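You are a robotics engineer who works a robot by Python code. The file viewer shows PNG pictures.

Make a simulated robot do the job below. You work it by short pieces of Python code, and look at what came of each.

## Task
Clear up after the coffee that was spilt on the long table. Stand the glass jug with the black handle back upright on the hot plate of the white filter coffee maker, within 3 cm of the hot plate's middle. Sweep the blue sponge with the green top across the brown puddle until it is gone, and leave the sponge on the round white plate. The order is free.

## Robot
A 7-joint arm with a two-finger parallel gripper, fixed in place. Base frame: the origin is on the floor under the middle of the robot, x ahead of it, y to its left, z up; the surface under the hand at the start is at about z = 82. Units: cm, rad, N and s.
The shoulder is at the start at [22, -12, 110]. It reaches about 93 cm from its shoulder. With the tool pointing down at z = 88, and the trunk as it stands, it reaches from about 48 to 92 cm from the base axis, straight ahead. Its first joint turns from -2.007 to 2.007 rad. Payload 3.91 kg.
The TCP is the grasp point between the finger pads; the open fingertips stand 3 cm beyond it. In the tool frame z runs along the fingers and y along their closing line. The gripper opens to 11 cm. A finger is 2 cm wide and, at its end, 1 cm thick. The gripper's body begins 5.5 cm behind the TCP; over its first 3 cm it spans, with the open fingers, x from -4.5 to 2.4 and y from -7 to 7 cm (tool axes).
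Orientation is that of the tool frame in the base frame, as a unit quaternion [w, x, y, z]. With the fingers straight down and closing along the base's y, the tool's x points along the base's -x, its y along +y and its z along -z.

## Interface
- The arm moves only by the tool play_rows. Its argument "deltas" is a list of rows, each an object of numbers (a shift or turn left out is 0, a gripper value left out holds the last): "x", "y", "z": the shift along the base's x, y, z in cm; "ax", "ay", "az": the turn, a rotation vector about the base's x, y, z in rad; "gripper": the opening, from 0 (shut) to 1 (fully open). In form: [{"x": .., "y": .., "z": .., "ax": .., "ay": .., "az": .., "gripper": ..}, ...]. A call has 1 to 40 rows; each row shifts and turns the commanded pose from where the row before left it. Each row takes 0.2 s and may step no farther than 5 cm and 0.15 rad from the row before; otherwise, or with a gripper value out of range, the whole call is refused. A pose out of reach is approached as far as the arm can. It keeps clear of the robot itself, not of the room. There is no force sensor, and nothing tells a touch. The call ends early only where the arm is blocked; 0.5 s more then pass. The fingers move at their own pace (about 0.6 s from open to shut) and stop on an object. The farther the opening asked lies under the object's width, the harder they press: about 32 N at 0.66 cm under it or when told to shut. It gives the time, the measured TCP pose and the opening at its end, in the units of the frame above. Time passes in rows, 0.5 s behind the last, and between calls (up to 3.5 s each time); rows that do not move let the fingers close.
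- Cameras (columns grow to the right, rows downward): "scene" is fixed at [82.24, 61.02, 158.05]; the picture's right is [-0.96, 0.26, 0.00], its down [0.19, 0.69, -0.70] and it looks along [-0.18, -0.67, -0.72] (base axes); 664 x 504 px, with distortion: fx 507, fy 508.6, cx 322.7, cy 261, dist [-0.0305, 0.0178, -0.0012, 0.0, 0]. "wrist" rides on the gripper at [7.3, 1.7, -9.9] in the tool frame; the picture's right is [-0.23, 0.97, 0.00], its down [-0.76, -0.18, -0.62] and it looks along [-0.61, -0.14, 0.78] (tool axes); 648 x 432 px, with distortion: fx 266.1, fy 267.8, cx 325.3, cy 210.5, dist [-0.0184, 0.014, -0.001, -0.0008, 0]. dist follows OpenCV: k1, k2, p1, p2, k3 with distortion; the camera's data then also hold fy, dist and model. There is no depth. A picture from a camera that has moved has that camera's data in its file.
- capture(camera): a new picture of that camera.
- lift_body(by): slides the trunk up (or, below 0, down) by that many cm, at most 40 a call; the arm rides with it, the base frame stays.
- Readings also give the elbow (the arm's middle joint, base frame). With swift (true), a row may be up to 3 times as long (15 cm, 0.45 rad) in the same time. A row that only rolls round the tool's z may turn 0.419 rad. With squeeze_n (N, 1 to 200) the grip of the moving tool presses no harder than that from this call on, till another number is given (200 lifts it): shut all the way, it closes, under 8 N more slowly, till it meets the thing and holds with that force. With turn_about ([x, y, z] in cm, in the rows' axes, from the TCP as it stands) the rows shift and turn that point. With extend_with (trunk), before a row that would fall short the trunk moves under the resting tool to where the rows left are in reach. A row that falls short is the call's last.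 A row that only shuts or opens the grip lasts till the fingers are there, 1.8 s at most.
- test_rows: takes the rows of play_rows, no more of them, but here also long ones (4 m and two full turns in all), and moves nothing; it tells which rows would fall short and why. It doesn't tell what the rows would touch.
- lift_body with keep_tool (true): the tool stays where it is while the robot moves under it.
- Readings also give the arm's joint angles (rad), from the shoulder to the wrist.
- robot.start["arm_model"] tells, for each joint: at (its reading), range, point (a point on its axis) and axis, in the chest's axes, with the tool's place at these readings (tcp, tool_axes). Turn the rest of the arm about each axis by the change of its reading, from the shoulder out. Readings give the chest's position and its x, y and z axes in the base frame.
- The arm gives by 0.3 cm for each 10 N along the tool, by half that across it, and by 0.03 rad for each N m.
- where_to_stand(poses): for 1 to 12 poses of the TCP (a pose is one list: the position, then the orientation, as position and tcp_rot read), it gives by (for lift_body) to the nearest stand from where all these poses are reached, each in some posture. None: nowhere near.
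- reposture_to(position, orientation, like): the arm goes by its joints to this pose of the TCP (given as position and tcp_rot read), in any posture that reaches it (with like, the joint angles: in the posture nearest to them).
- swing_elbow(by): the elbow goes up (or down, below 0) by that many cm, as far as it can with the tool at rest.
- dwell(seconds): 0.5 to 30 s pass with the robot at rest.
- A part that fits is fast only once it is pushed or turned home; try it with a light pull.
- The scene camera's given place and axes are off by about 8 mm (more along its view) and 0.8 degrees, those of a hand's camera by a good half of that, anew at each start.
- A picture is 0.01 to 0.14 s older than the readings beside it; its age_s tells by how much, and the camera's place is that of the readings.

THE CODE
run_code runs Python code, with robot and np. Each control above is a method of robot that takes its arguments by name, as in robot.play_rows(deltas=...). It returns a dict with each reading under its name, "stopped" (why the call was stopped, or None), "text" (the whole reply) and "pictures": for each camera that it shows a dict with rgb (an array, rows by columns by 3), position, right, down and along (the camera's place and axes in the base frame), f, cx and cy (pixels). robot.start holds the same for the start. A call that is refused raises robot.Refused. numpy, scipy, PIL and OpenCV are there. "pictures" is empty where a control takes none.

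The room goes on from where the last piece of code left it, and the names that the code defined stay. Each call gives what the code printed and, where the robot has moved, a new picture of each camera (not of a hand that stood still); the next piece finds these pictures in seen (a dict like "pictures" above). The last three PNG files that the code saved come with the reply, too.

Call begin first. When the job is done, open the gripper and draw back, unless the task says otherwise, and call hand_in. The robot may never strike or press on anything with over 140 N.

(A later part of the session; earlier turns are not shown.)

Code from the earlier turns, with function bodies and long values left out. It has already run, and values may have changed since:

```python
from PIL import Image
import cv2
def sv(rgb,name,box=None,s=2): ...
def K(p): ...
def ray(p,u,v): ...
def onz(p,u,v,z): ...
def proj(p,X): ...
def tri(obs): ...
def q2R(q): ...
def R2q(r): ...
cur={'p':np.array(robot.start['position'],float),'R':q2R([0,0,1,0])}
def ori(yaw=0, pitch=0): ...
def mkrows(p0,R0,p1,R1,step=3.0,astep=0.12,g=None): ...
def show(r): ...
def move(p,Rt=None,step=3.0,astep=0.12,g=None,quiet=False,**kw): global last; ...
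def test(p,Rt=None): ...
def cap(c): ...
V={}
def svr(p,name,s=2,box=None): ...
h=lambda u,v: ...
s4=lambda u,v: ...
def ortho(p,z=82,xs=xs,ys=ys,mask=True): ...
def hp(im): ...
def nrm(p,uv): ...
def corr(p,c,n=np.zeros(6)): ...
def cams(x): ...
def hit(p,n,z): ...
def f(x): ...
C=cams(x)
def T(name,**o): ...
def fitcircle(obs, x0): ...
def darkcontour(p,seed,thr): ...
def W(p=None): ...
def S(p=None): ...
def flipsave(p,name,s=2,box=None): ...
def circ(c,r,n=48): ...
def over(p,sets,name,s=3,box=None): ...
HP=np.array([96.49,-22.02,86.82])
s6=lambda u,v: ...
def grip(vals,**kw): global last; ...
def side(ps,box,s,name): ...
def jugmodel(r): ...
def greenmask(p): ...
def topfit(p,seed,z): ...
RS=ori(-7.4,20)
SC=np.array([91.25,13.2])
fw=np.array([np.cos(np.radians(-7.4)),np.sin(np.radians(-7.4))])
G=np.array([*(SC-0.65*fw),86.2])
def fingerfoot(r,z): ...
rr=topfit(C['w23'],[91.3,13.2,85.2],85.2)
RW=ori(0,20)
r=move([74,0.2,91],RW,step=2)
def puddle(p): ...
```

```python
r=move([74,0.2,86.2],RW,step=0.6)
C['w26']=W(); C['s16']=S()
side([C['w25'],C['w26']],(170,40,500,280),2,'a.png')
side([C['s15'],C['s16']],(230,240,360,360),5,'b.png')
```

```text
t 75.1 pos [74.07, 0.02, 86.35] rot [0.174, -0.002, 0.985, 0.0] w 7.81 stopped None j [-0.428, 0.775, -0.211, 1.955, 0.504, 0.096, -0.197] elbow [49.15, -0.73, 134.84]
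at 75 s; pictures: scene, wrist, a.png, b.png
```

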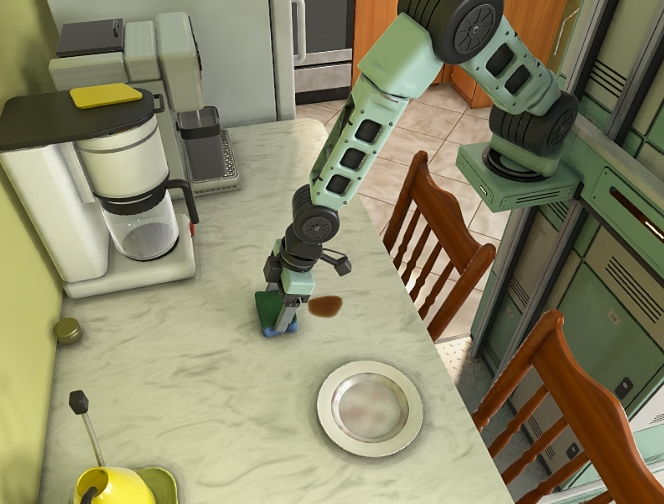

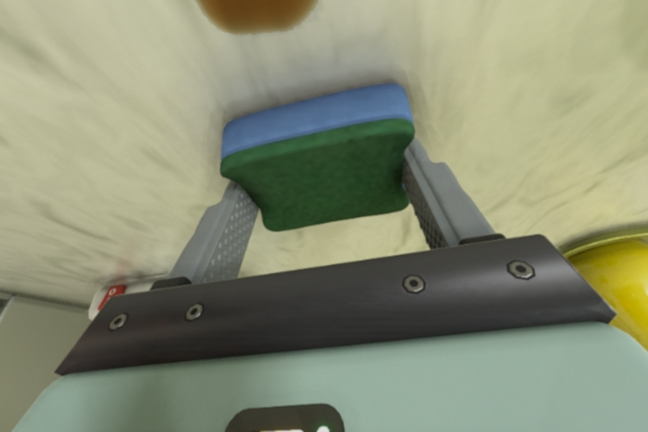

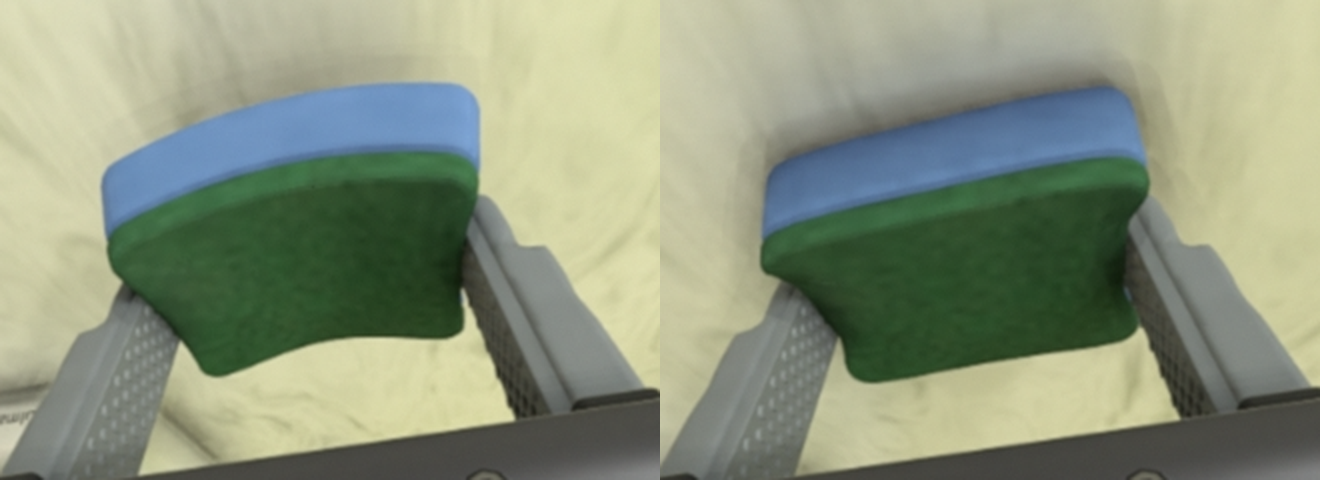

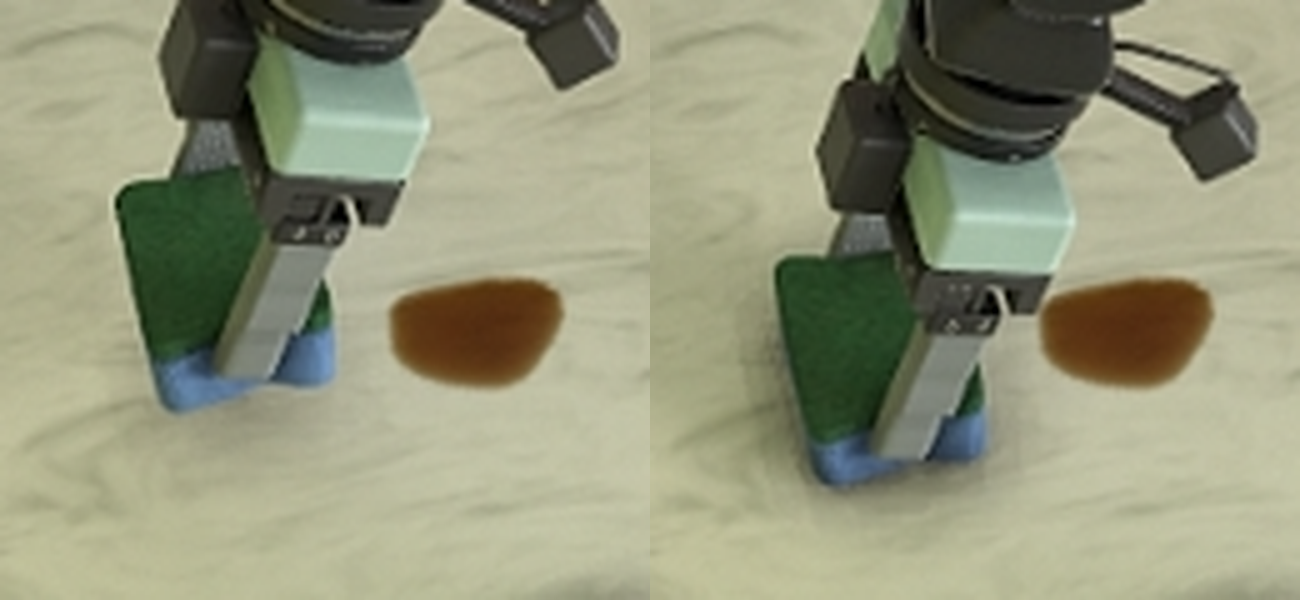

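```python
sv(V['w7']['rgb'],'a.png',None,2)
for z in (85,90,95,100):
    print(z,onz(C['s0'],421,155,z),onz(C['s0'],487,247,z),onz(C['s0'],553,314,z))
```

```text
85 [ 29.23 -39.42  85.  ] [29.  -4.4 85. ] [25.61 14.9  85.  ]
90 [ 32.83 -32.58  90.  ] [32.62  0.04 90.  ] [29.46 18.02 90.  ]
95 [ 36.43 -25.73  95.  ] [36.24  4.49 95.  ] [33.31 21.14 95.  ]
100 [ 40.04 -18.89 100.  ] [ 39.85   8.93 100.  ] [ 37.16  24.26 100.  ]
at 75 s; pictures: a.png
```

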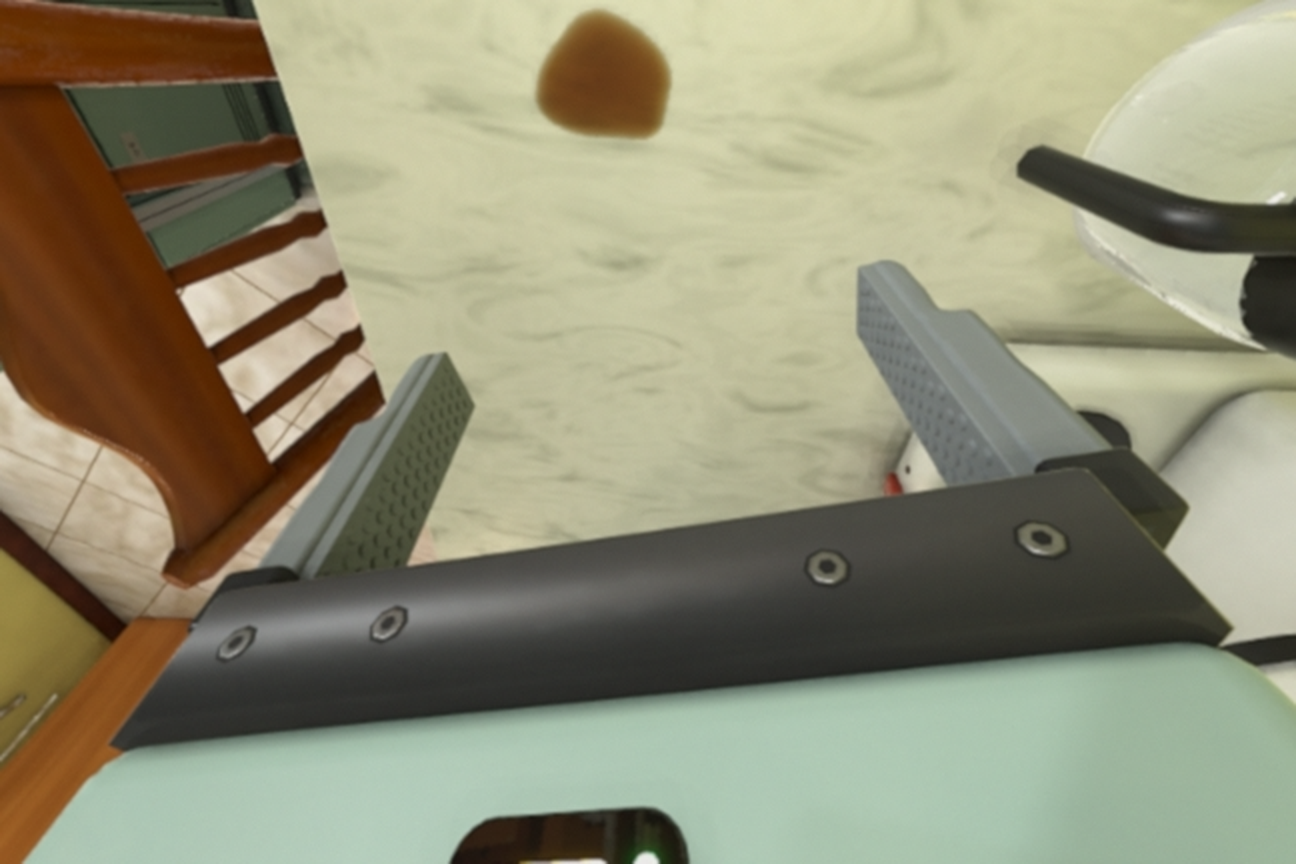

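```python
X,e=tri([(C['s0'],421,155),(C['w7'],*h(178,575))]);print(X,e)
if X[0]<39:
    r=move([74,0.2,85.95],RW,step=0.3)
    r=move([57.5,0.2,85.95],RW,step=0.7)
    C['w27']=W(); C['s17']=S()
    side([C['s16'],C['s17']],(230,240,400,360),4,'b.png')
```

```text
[ 33.05 -32.21  90.35] [array([-0.1, -0.3]), array([-0. , -0.5])]
t 75.6 pos [74.12, 0.15, 86.07] rot [0.175, -0.001, 0.985, 0.0] w 7.83 stopped None j [-0.428, 0.78, -0.209, 1.953, 0.506, 0.093, -0.195] elbow [49.29, -0.45, 134.61]
t 80.8 pos [57.48, -0.04, 86.22] rot [0.175, -0.001, 0.985, 0.001] w 7.81 stopped None j [-0.363, 0.613, 0.04, 2.473, 0.522, -0.314, -0.136] elbow [45.12, -2.81, 139.13]
at 81 s; pictures: scene, wrist, b.png
```

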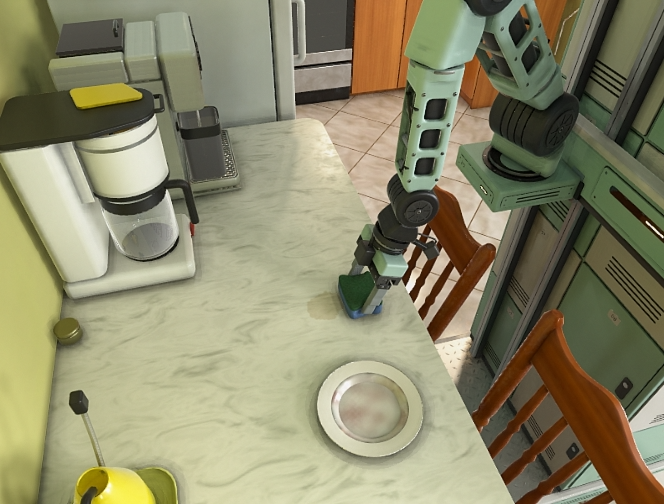

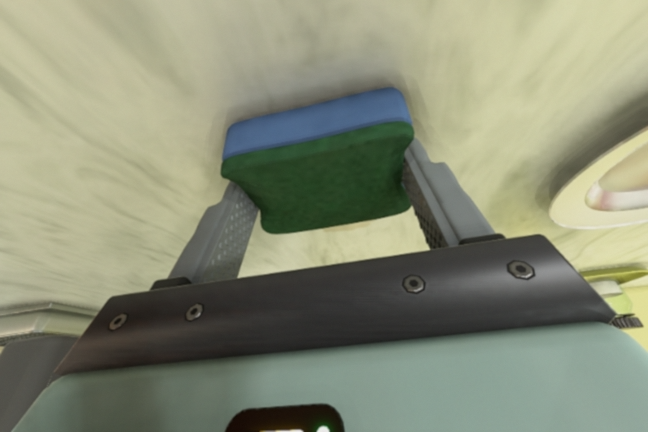

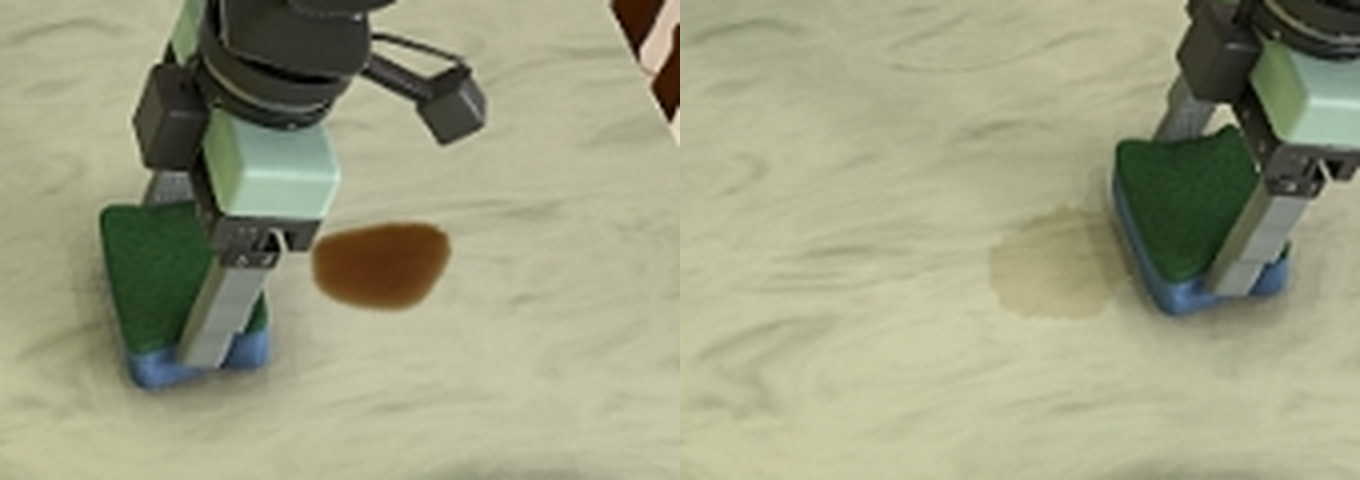

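```python
r=move([75,0.2,85.9],RW,step=0.6)
C['w28']=W(); C['s18']=S()
side([C['s17'],C['s18']],(230,240,400,360),4,'b.png')
```

```text
t 87.2 pos [74.95, 0.14, 86.18] rot [0.175, -0.002, 0.985, 0.001] w 7.81 stopped None j [-0.428, 0.792, -0.22, 1.925, 0.515, 0.113, -0.206] elbow [49.34, -0.29, 134.23]
at 87 s; pictures: scene, wrist, b.png
```

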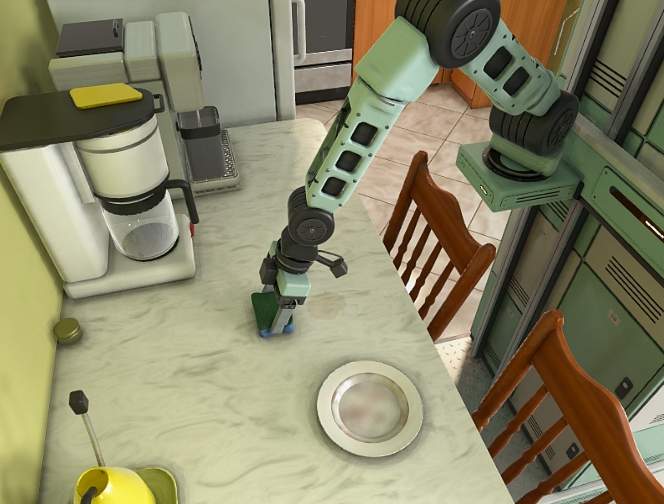

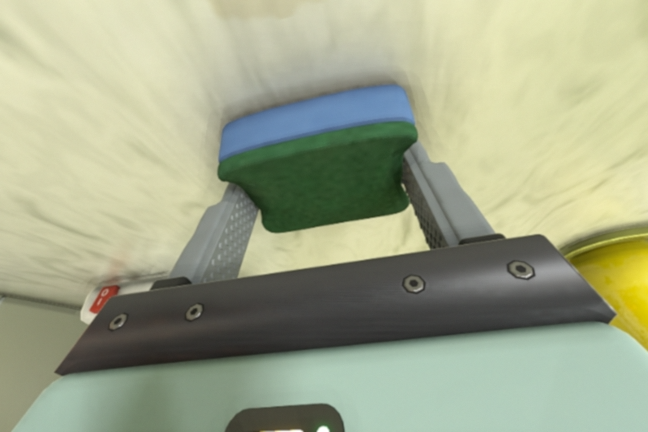

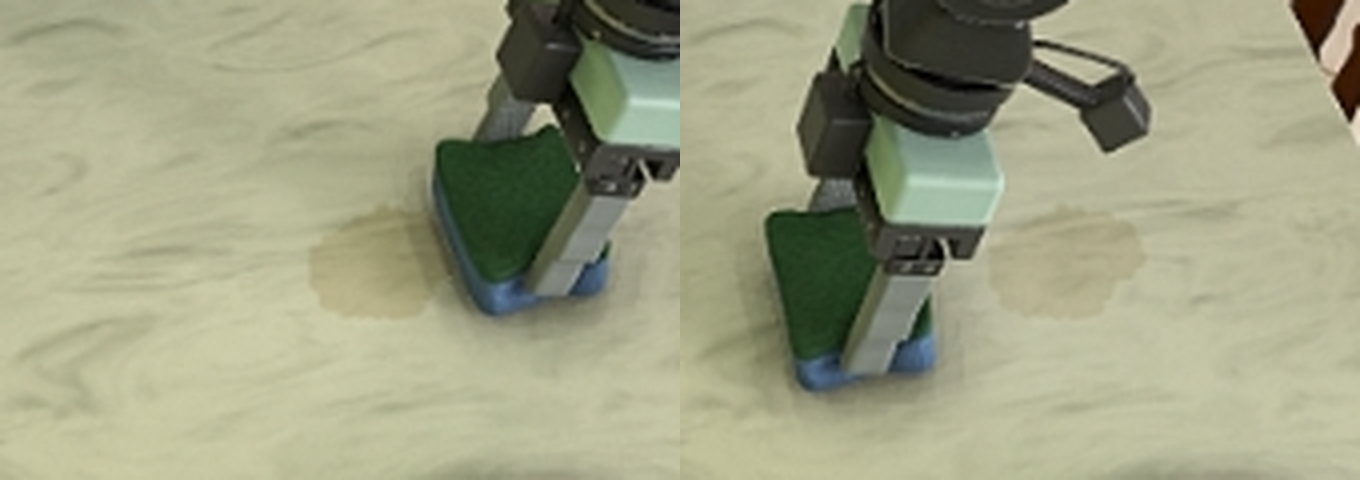

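```python
ox,oy=np.arange(52,80,0.05),np.arange(-12,12,0.05)
OX,OY=np.meshgrid(ox,oy)
def stain(p):
    im=ortho(p,82.15,ox,oy)[0].astype(float)
    a=np.log(im[...,0]+1)-np.log(im[...,1]+1)
    ins=np.hypot(OX-64.6,OY-0)<2.3; out=(np.hypot(OX-64.6,OY)>5.2)&(np.hypot(OX-64.6,OY)<6.5)&(OX<67)&(OY>0)
    return round((a[ins].mean()-a[out].mean())*1000,1), a
print(stain(C['s18'])[0])
for i in range(2):
    z=85.7
    move([75,0.2,z],RW,quiet=True)
    move([58,0.2,z],RW,step=1.0,quiet=True); r=move([75,0.2,z],RW,step=1.0)
    p=S(); print(stain(p)[0])
C['s19']=p
side([C['s18'],C['s19']],(230,240,400,360),4,'b.png')
```

```text
24.5
t 95.6 pos [74.84, 0.07, 85.99] rot [0.174, -0.002, 0.985, 0.001] w 7.81 stopped None j [-0.424, 0.798, -0.216, 1.92, 0.518, 0.112, -0.211] elbow [49.63, -0.5, 134.14]
11.1
t 103.5 pos [74.82, 0.07, 86.08] rot [0.173, -0.001, 0.985, 0.002] w 7.81 stopped None j [-0.428, 0.794, -0.22, 1.925, 0.525, 0.112, -0.216] elbow [49.52, -0.36, 134.28]
4.1
at 104 s; pictures: scene, wrist, b.png
```

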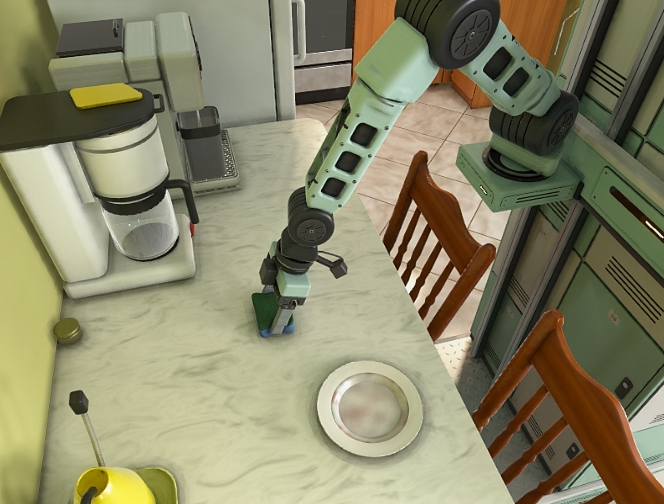

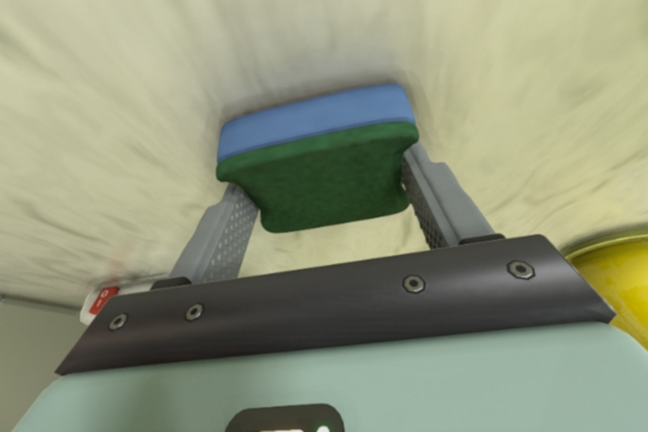

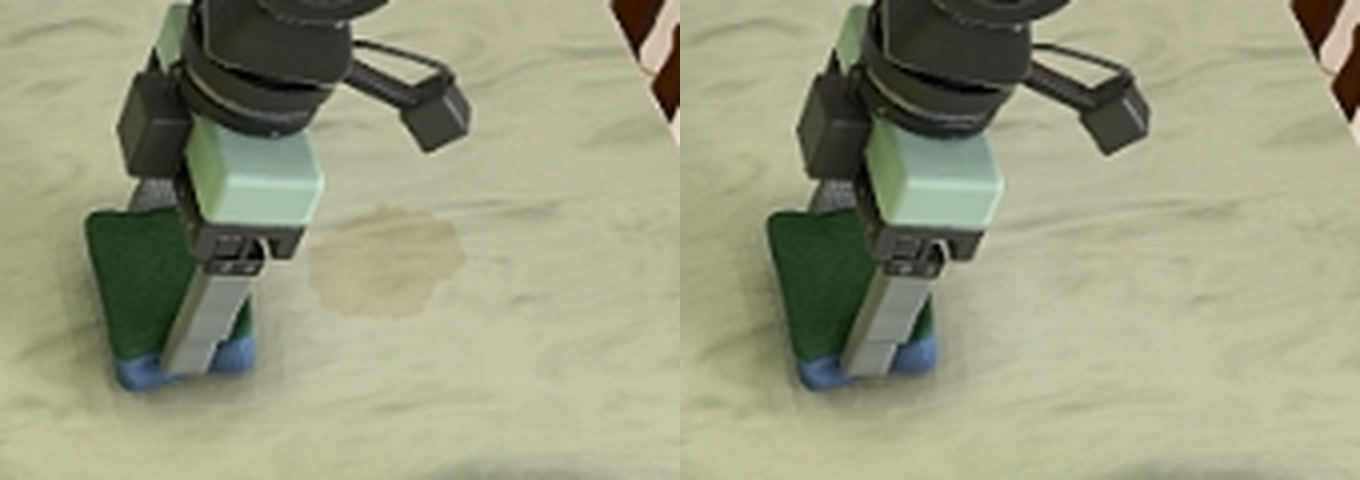

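```python
z=85.7
for y in (-2.0,2.2,0.1):
    move([74,y,z],RW,step=0.8,quiet=True)
    move([57.8,y,z],RW,step=1.0,quiet=True); r=move([74,y,z],RW,step=1.0)
    p=S(); print(stain(p)[0])
r=move([74,0.1,92],RW,step=0.8)
r=move([78,12,94],RW,step=1.5)
C['s20']=S(); C['w29']=W()
side([C['s0'],C['s20']],(250,250,400,360),5,'b.png')
```

```text
t 112.4 pos [73.79, -2.07, 86.12] rot [0.174, -0.002, 0.985, 0.001] w 7.81 stopped None j [-0.356, 0.768, -0.173, 1.979, 0.532, 0.072, -0.278] elbow [49.52, -2.52, 134.86]
3.3
t 121.6 pos [73.86, 1.97, 86.01] rot [0.173, -0.001, 0.985, 0.001] w 7.81 stopped None j [-0.499, 0.796, -0.25, 1.937, 0.576, 0.11, -0.213] elbow [48.46, 1.25, 133.91]
1.5
t 130.3 pos [73.81, 0.09, 85.81] rot [0.174, -0.001, 0.985, 0.0] w 7.81 stopped None j [-0.426, 0.784, -0.209, 1.958, 0.56, 0.087, -0.251] elbow [49.33, -0.45, 134.43]
2.1
t 132.3 pos [73.92, 0.03, 92.16] rot [0.174, -0.002, 0.985, 0.002] w 7.77 stopped None j [-0.552, 0.665, -0.374, 1.967, 0.583, 0.237, -0.258] elbow [45.2, 0.43, 137.72]
t 134.6 pos [77.81, 11.81, 94.17] rot [0.174, -0.001, 0.985, 0.001] w 7.77 stopped None j [-0.838, 0.813, -0.56, 1.662, 0.525, 0.48, 0.056] elbow [43.37, 8.76, 133.84]
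at 135 s; pictures: scene, wrist, b.png
```

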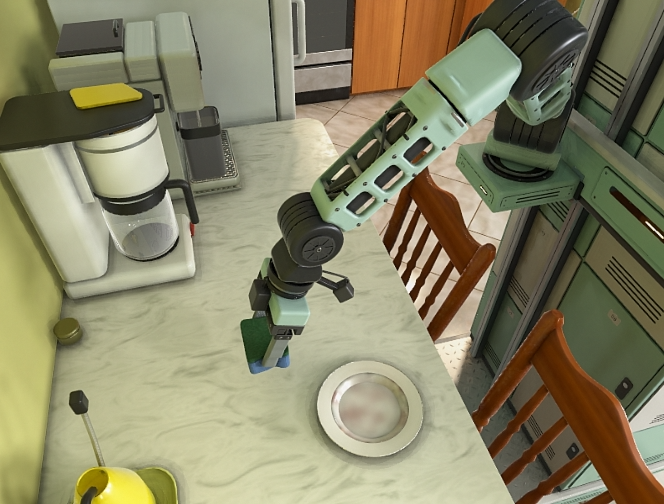

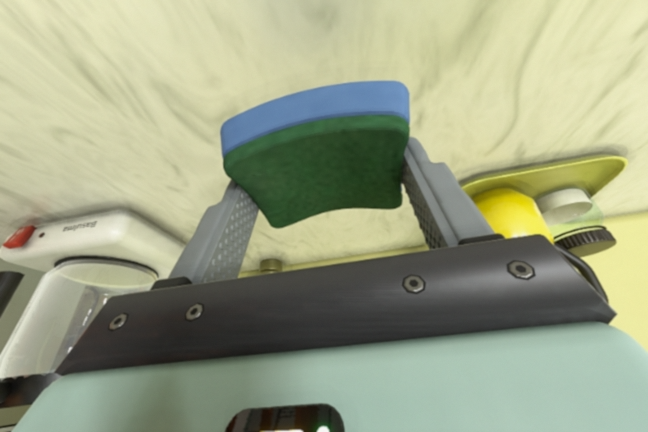

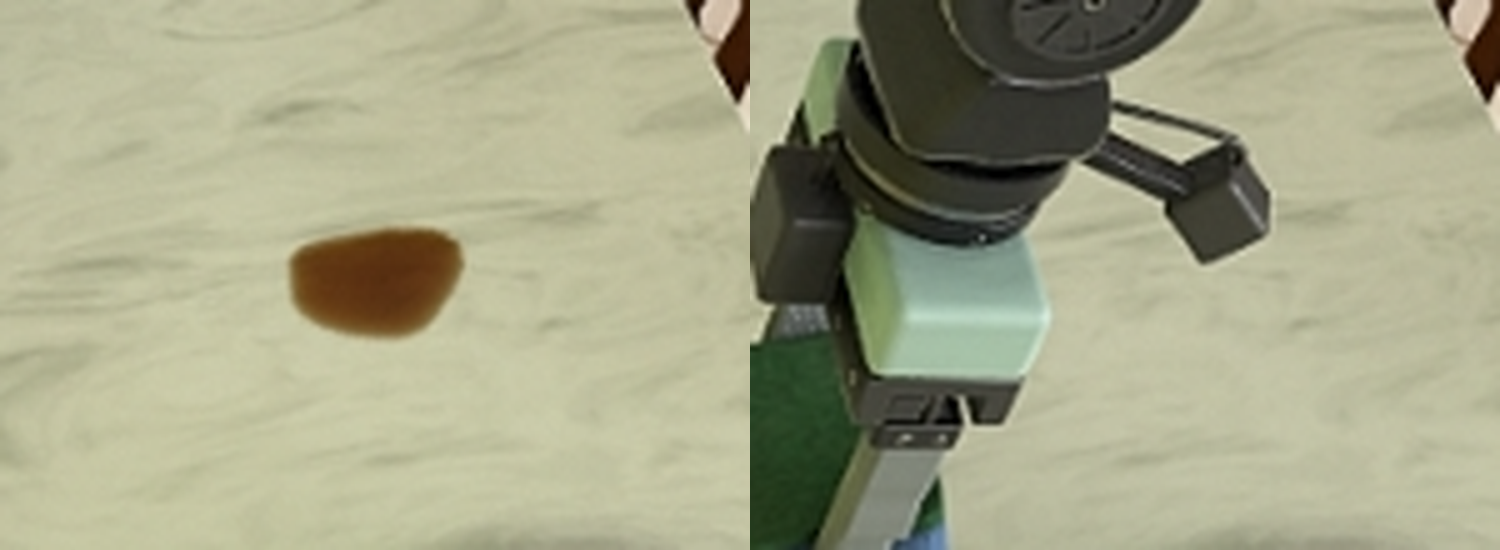

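```python
r=move([70,0,98],ori(0,0),step=1.5,astep=0.06)
C['w30']=W()
r=move([70,-14,98],ori(0,0),step=1.5)
C['s21']=S()
a=[];b=[]
for p in (C['s18'],C['s21'],C['w30']):
    s_,A=stain(p); print(s_)
    a.append(ortho(p,82.15,ox,oy)[0]); A=cv2.GaussianBlur(A.astype(np.float32),(0,0),4)
    b.append(np.repeat(np.clip(128+(A-np.median(A))*4000,0,255).astype(np.uint8)[...,None],3,2))
Image.fromarray(np.vstack([np.hstack(a),np.hstack(b)])).save('a.png')
```

```text
t 137.2 pos [69.92, -0.1, 98.21] rot [0.0, -0.002, 1.0, 0.002] w 7.77 stopped None j [-0.675, 0.618, -0.579, 1.831, 0.45, 0.824, -0.136] elbow [42.53, 1.54, 139.16]
t 139.7 pos [69.96, -14.2, 98.19] rot [0.0, -0.002, 1.0, 0.002] w 7.77 stopped None j [-0.384, 0.585, -0.565, 1.881, 0.431, 0.798, -0.417] elbow [44.81, -4.94, 139.92]
24.5
0.6
0.1
at 140 s; pictures: scene, wrist, a.png
```

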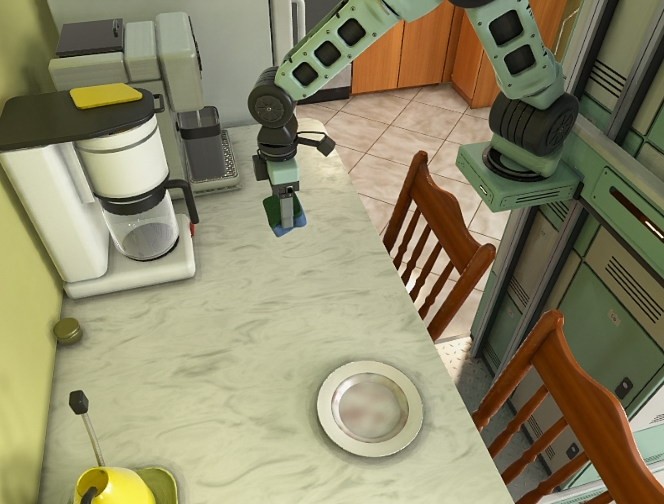

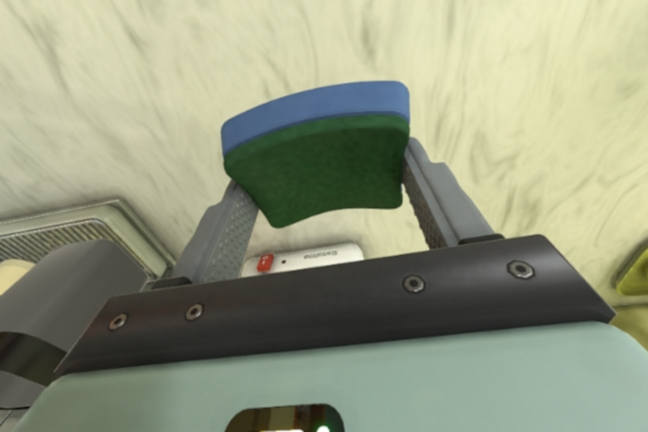

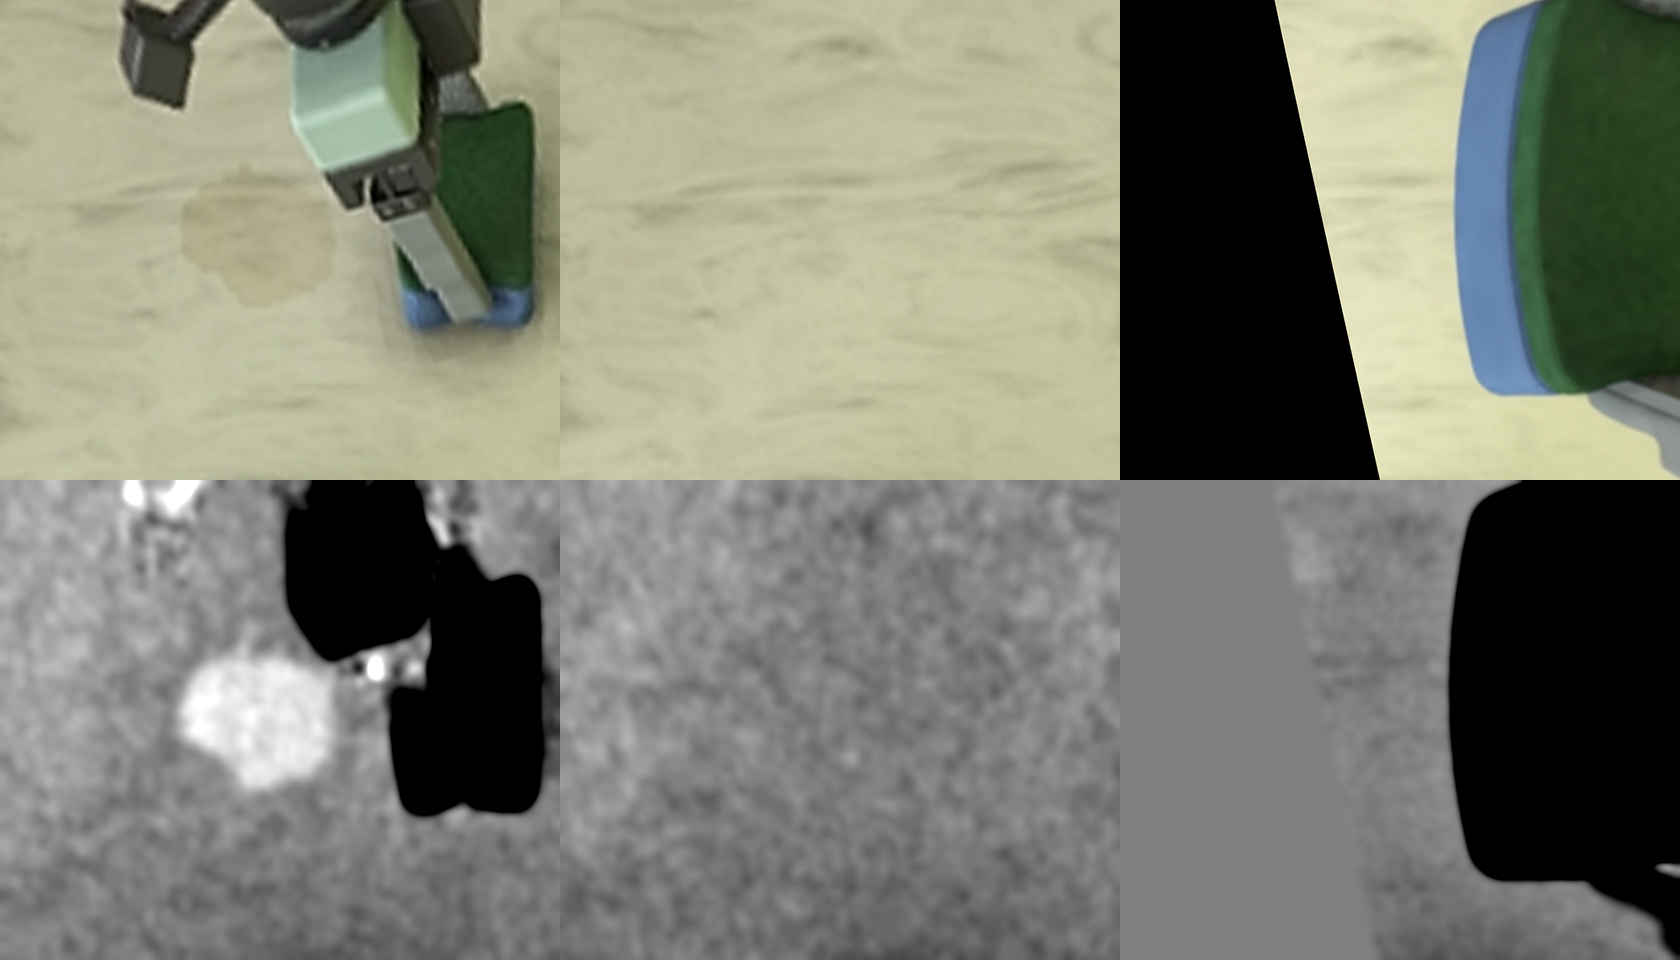

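```python
sp=lambda u,v:((u+.5)/4-.5+150,(v+.5)/4-.5+340)
print('inner rim',fitcircle([(C['s0'],[sp(*a) for a in [(725,255),(770,168),(875,131),(980,170),(1034,275),(990,372),(885,411),(775,365)]]),(C['w6'],[h(*a) for a in [(742,345),(770,285),(820,257),(860,249),(760,395),(820,415),(870,403)]]),(C['w8'],[(496,100),(510,45),(548,0),(505,127),(535,136),(580,120),(620,92)])],[64,23,83.5,6]))
print('bottom',fitcircle([(C['s0'],[sp(*a) for a in [(758,275),(795,197),(878,168),(965,205),(1001,285),(965,362),(882,394),(795,358)]]),(C['w6'],[h(*a) for a in [(759,335),(785,283),(840,262),(775,378),(825,393),(870,380)]]),(C['w8'],[(505,90),(520,45),(560,5),(515,113),(540,119),(590,100),(625,68)])],[64,23,82.5,5]))
r=move([66,8,96],RW,step=2,astep=0.06)
r=move([63.3,23.0,91],RW,step=1.5)
C['w31']=W();C['s22']=S()
PC=np.array([63.94,23.03])
over(C['w31'],[circ([*PC,84],8.5),circ([*PC,83.7],6.2),circ([*PC,82.5],5)],'a.png',2)
```

```text
inner rim (array([63.93, 22.98, 83.56,  6.15]), np.float64(0.15539276060524412))
bottom (array([63.92, 23.07, 82.75,  4.97]), np.float64(0.11991181039515572))
t 142.5 pos [65.99, 7.73, 96.1] rot [0.176, 0.001, 0.984, -0.001] w 7.77 stopped None j [-0.986, 0.548, -0.602, 2.117, 0.504, 0.271, 0.037] elbow [36.04, 5.57, 140.86]
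t 145.1 pos [63.03, 22.99, 91.17] rot [0.176, 0.001, 0.984, -0.002] w 7.77 stopped None j [-1.3, 0.815, -0.675, 1.881, 0.585, 0.377, 0.328] elbow [32.21, 16.0, 133.82]
at 145 s; pictures: scene, wrist, a.png
```

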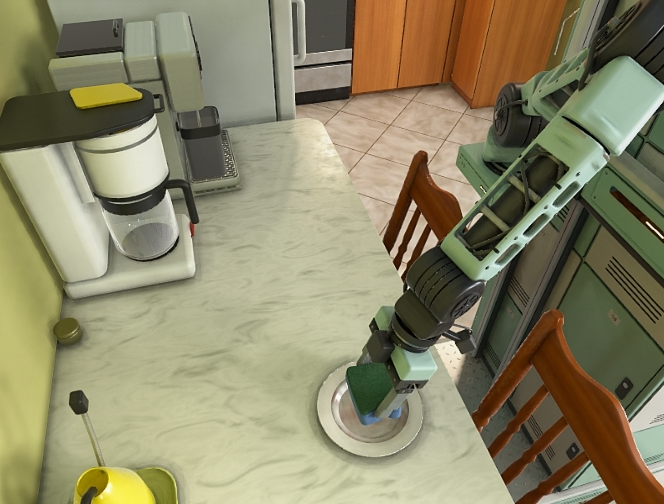

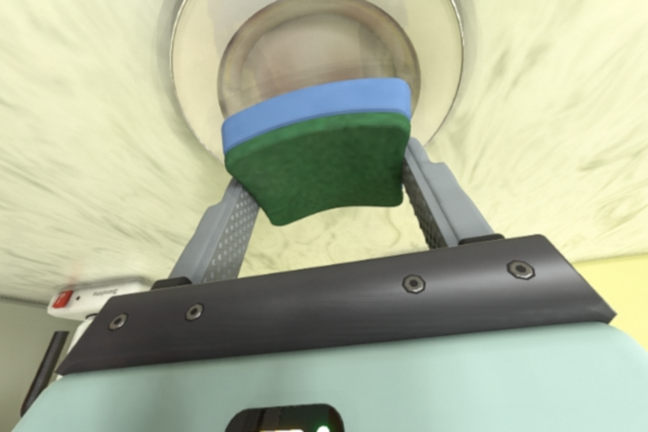

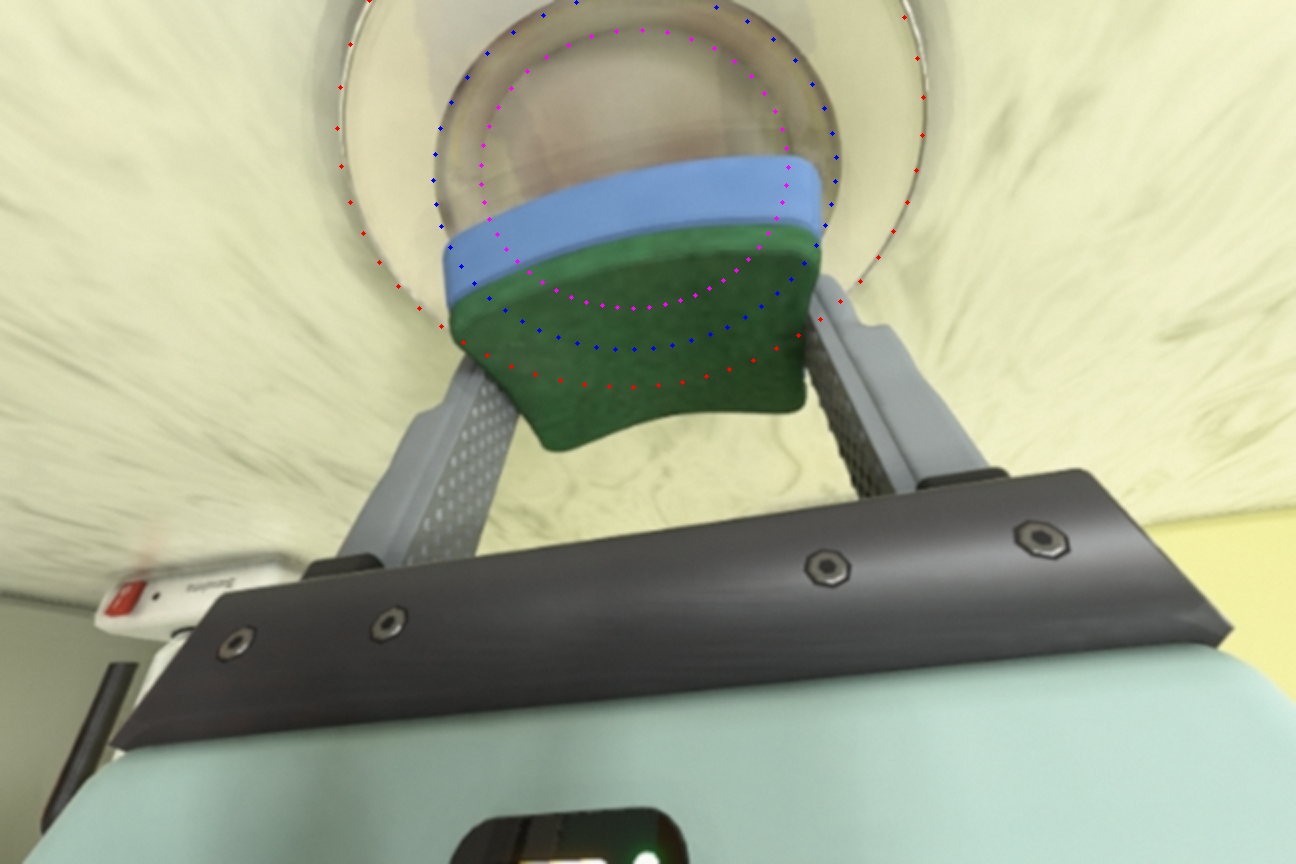

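```python
r=move([63.35,23.05,87.1],RW,step=0.5)
C['w32']=W();C['s23']=S()
r=grip([0.74,0.78,0.82,0.86,0.9,0.94,0.98,0.98,0.98])
C['w33']=W();C['s24']=S()
side([C['w32'],C['w33']],(150,0,510,280),2,'a.png')
r=move([63.35,23.05,97],RW,step=0.8)
C['w34']=W();C['s25']=S()
side([C['s23'],C['s24'],C['s25']],(305,330,445,470),3.5,'b.png')
```

```text
t 147.1 pos [63.02, 22.73, 87.39] rot [0.176, 0.001, 0.984, -0.001] w 7.81 stopped None j [-1.239, 0.873, -0.593, 1.881, 0.618, 0.295, 0.305] elbow [34.4, 16.87, 132.35]
t 149.0 pos [63.08, 22.84, 87.16] rot [0.174, 0.0, 0.985, -0.001] w 10.76 stopped None j [-1.236, 0.874, -0.59, 1.876, 0.618, 0.298, 0.305] elbow [34.14, 16.89, 132.01]
t 152.1 pos [63.23, 22.89, 97.33] rot [0.174, -0.001, 0.985, -0.001] w 10.76 stopped None j [-1.372, 0.728, -0.792, 1.857, 0.518, 0.515, 0.36] elbow [30.19, 14.39, 136.71]
at 152 s; pictures: scene, wrist, a.png, b.png
```

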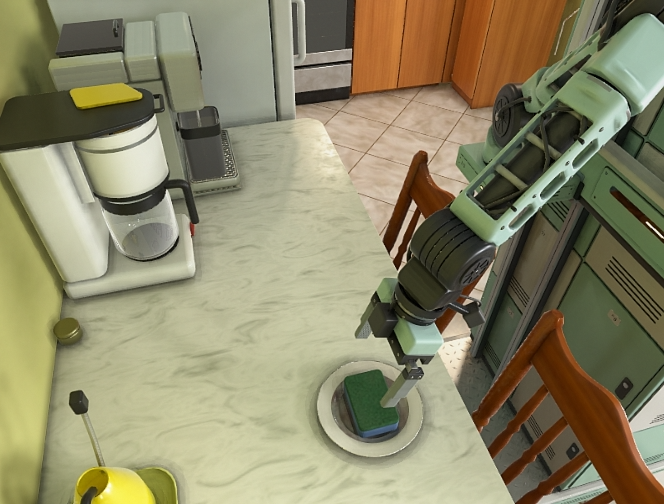

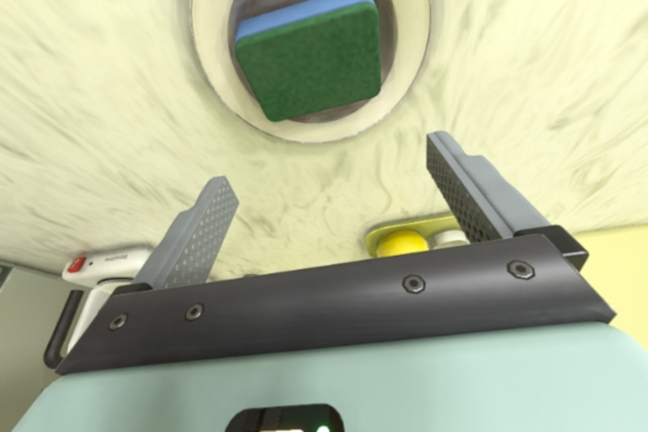

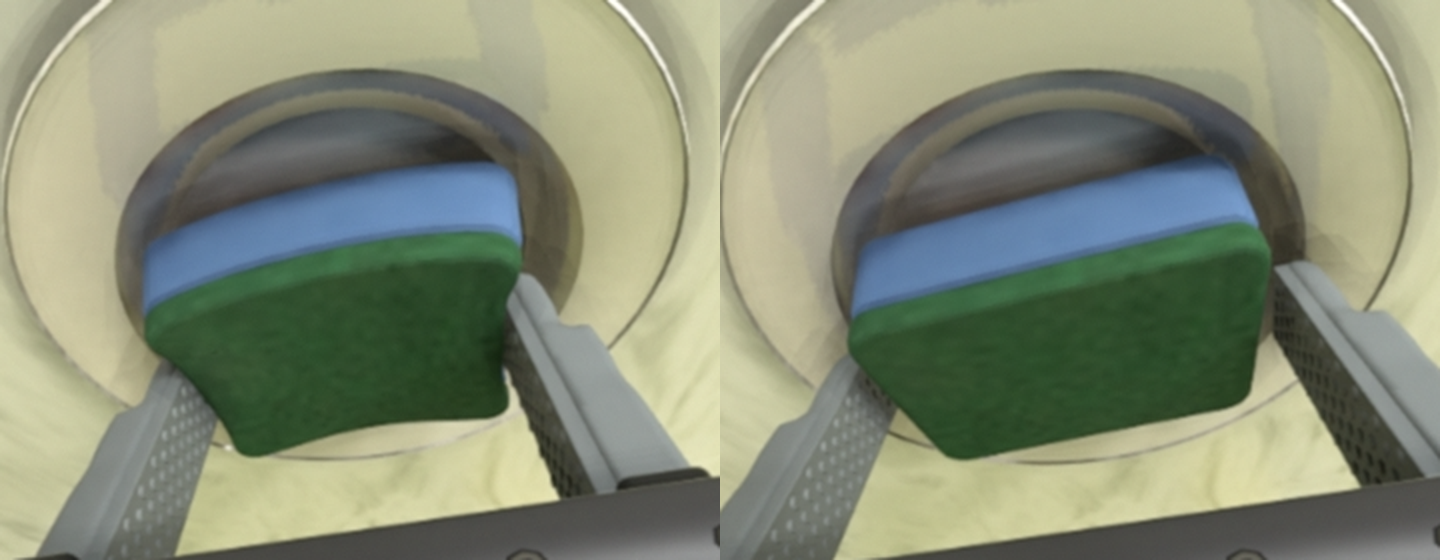

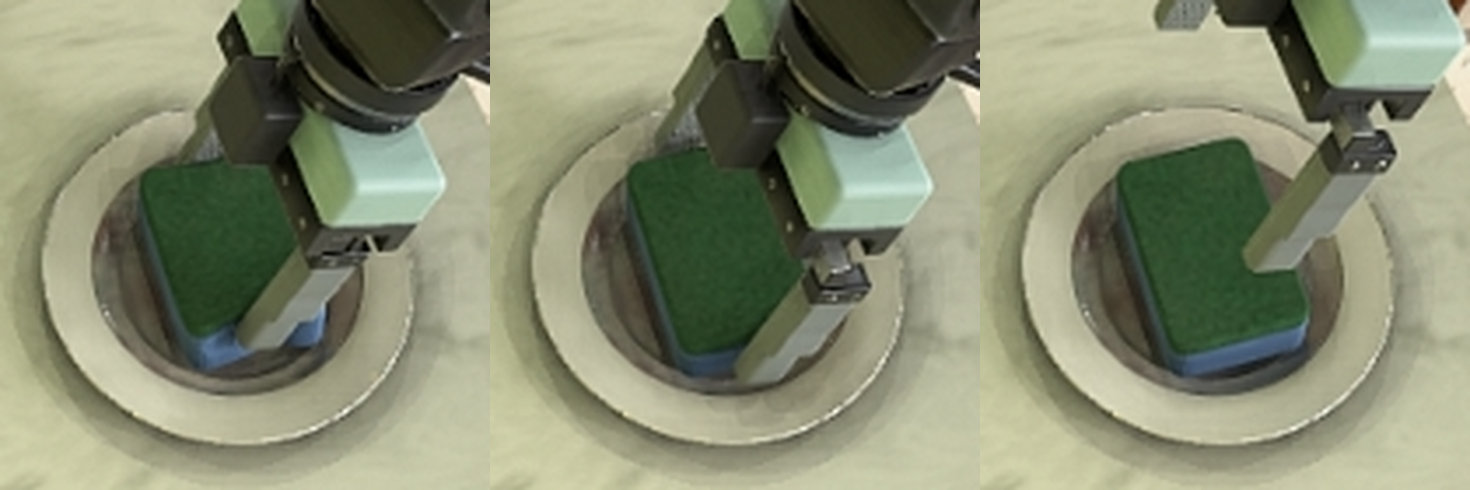

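```python
r=move([64,15,108],ori(0,10),g=1.0)
r=move([62,-3,108],ori(0,0))
C['w35']=W()
r=move([58,-30,113],ori(0,0))
r=robot.dwell(seconds=3)
C['s26']=S()
d=np.abs(cv2.GaussianBlur(C['s0']['rgb'].astype(np.float32),(0,0),1)-cv2.GaussianBlur(C['s26']['rgb'].astype(np.float32),(0,0),1)).max(2)
sv(np.clip(d*5,0,255),'a.png',None,1.6)
jm=[circ([HP[0],HP[1],101.1],5.7),circ(HP,5.85),circ([*PC,84],8.5)]
over(C['s26'],jm,'b.png',2)
svr(C['w35'],'c.png')
print(stain(C['s26'])[0],stain(C['w35'])[0])
```

```text
t 154.3 pos [63.98, 15.01, 107.94] rot [0.092, -0.001, 0.996, -0.002] w 10.76 stopped None j [-1.299, 0.496, -0.902, 1.829, 0.393, 0.857, 0.25] elbow [30.3, 6.82, 142.45]
t 156.0 pos [61.54, -3.45, 107.82] rot [0.004, -0.002, 1.0, 0.002] w 10.76 stopped None j [-1.026, 0.314, -0.955, 2.044, 0.326, 0.929, -0.105] elbow [31.88, -1.93, 145.64]
t 158.5 pos [57.87, -30.46, 113.06] rot [0.004, -0.002, 1.0, 0.002] w 10.76 stopped None j [-0.48, 0.262, -1.114, 1.962, 0.276, 1.075, -0.754] elbow [33.91, -9.86, 146.25]
-0.3 0.7
at 161 s; pictures: scene, wrist, a.png, b.png, c.png
```

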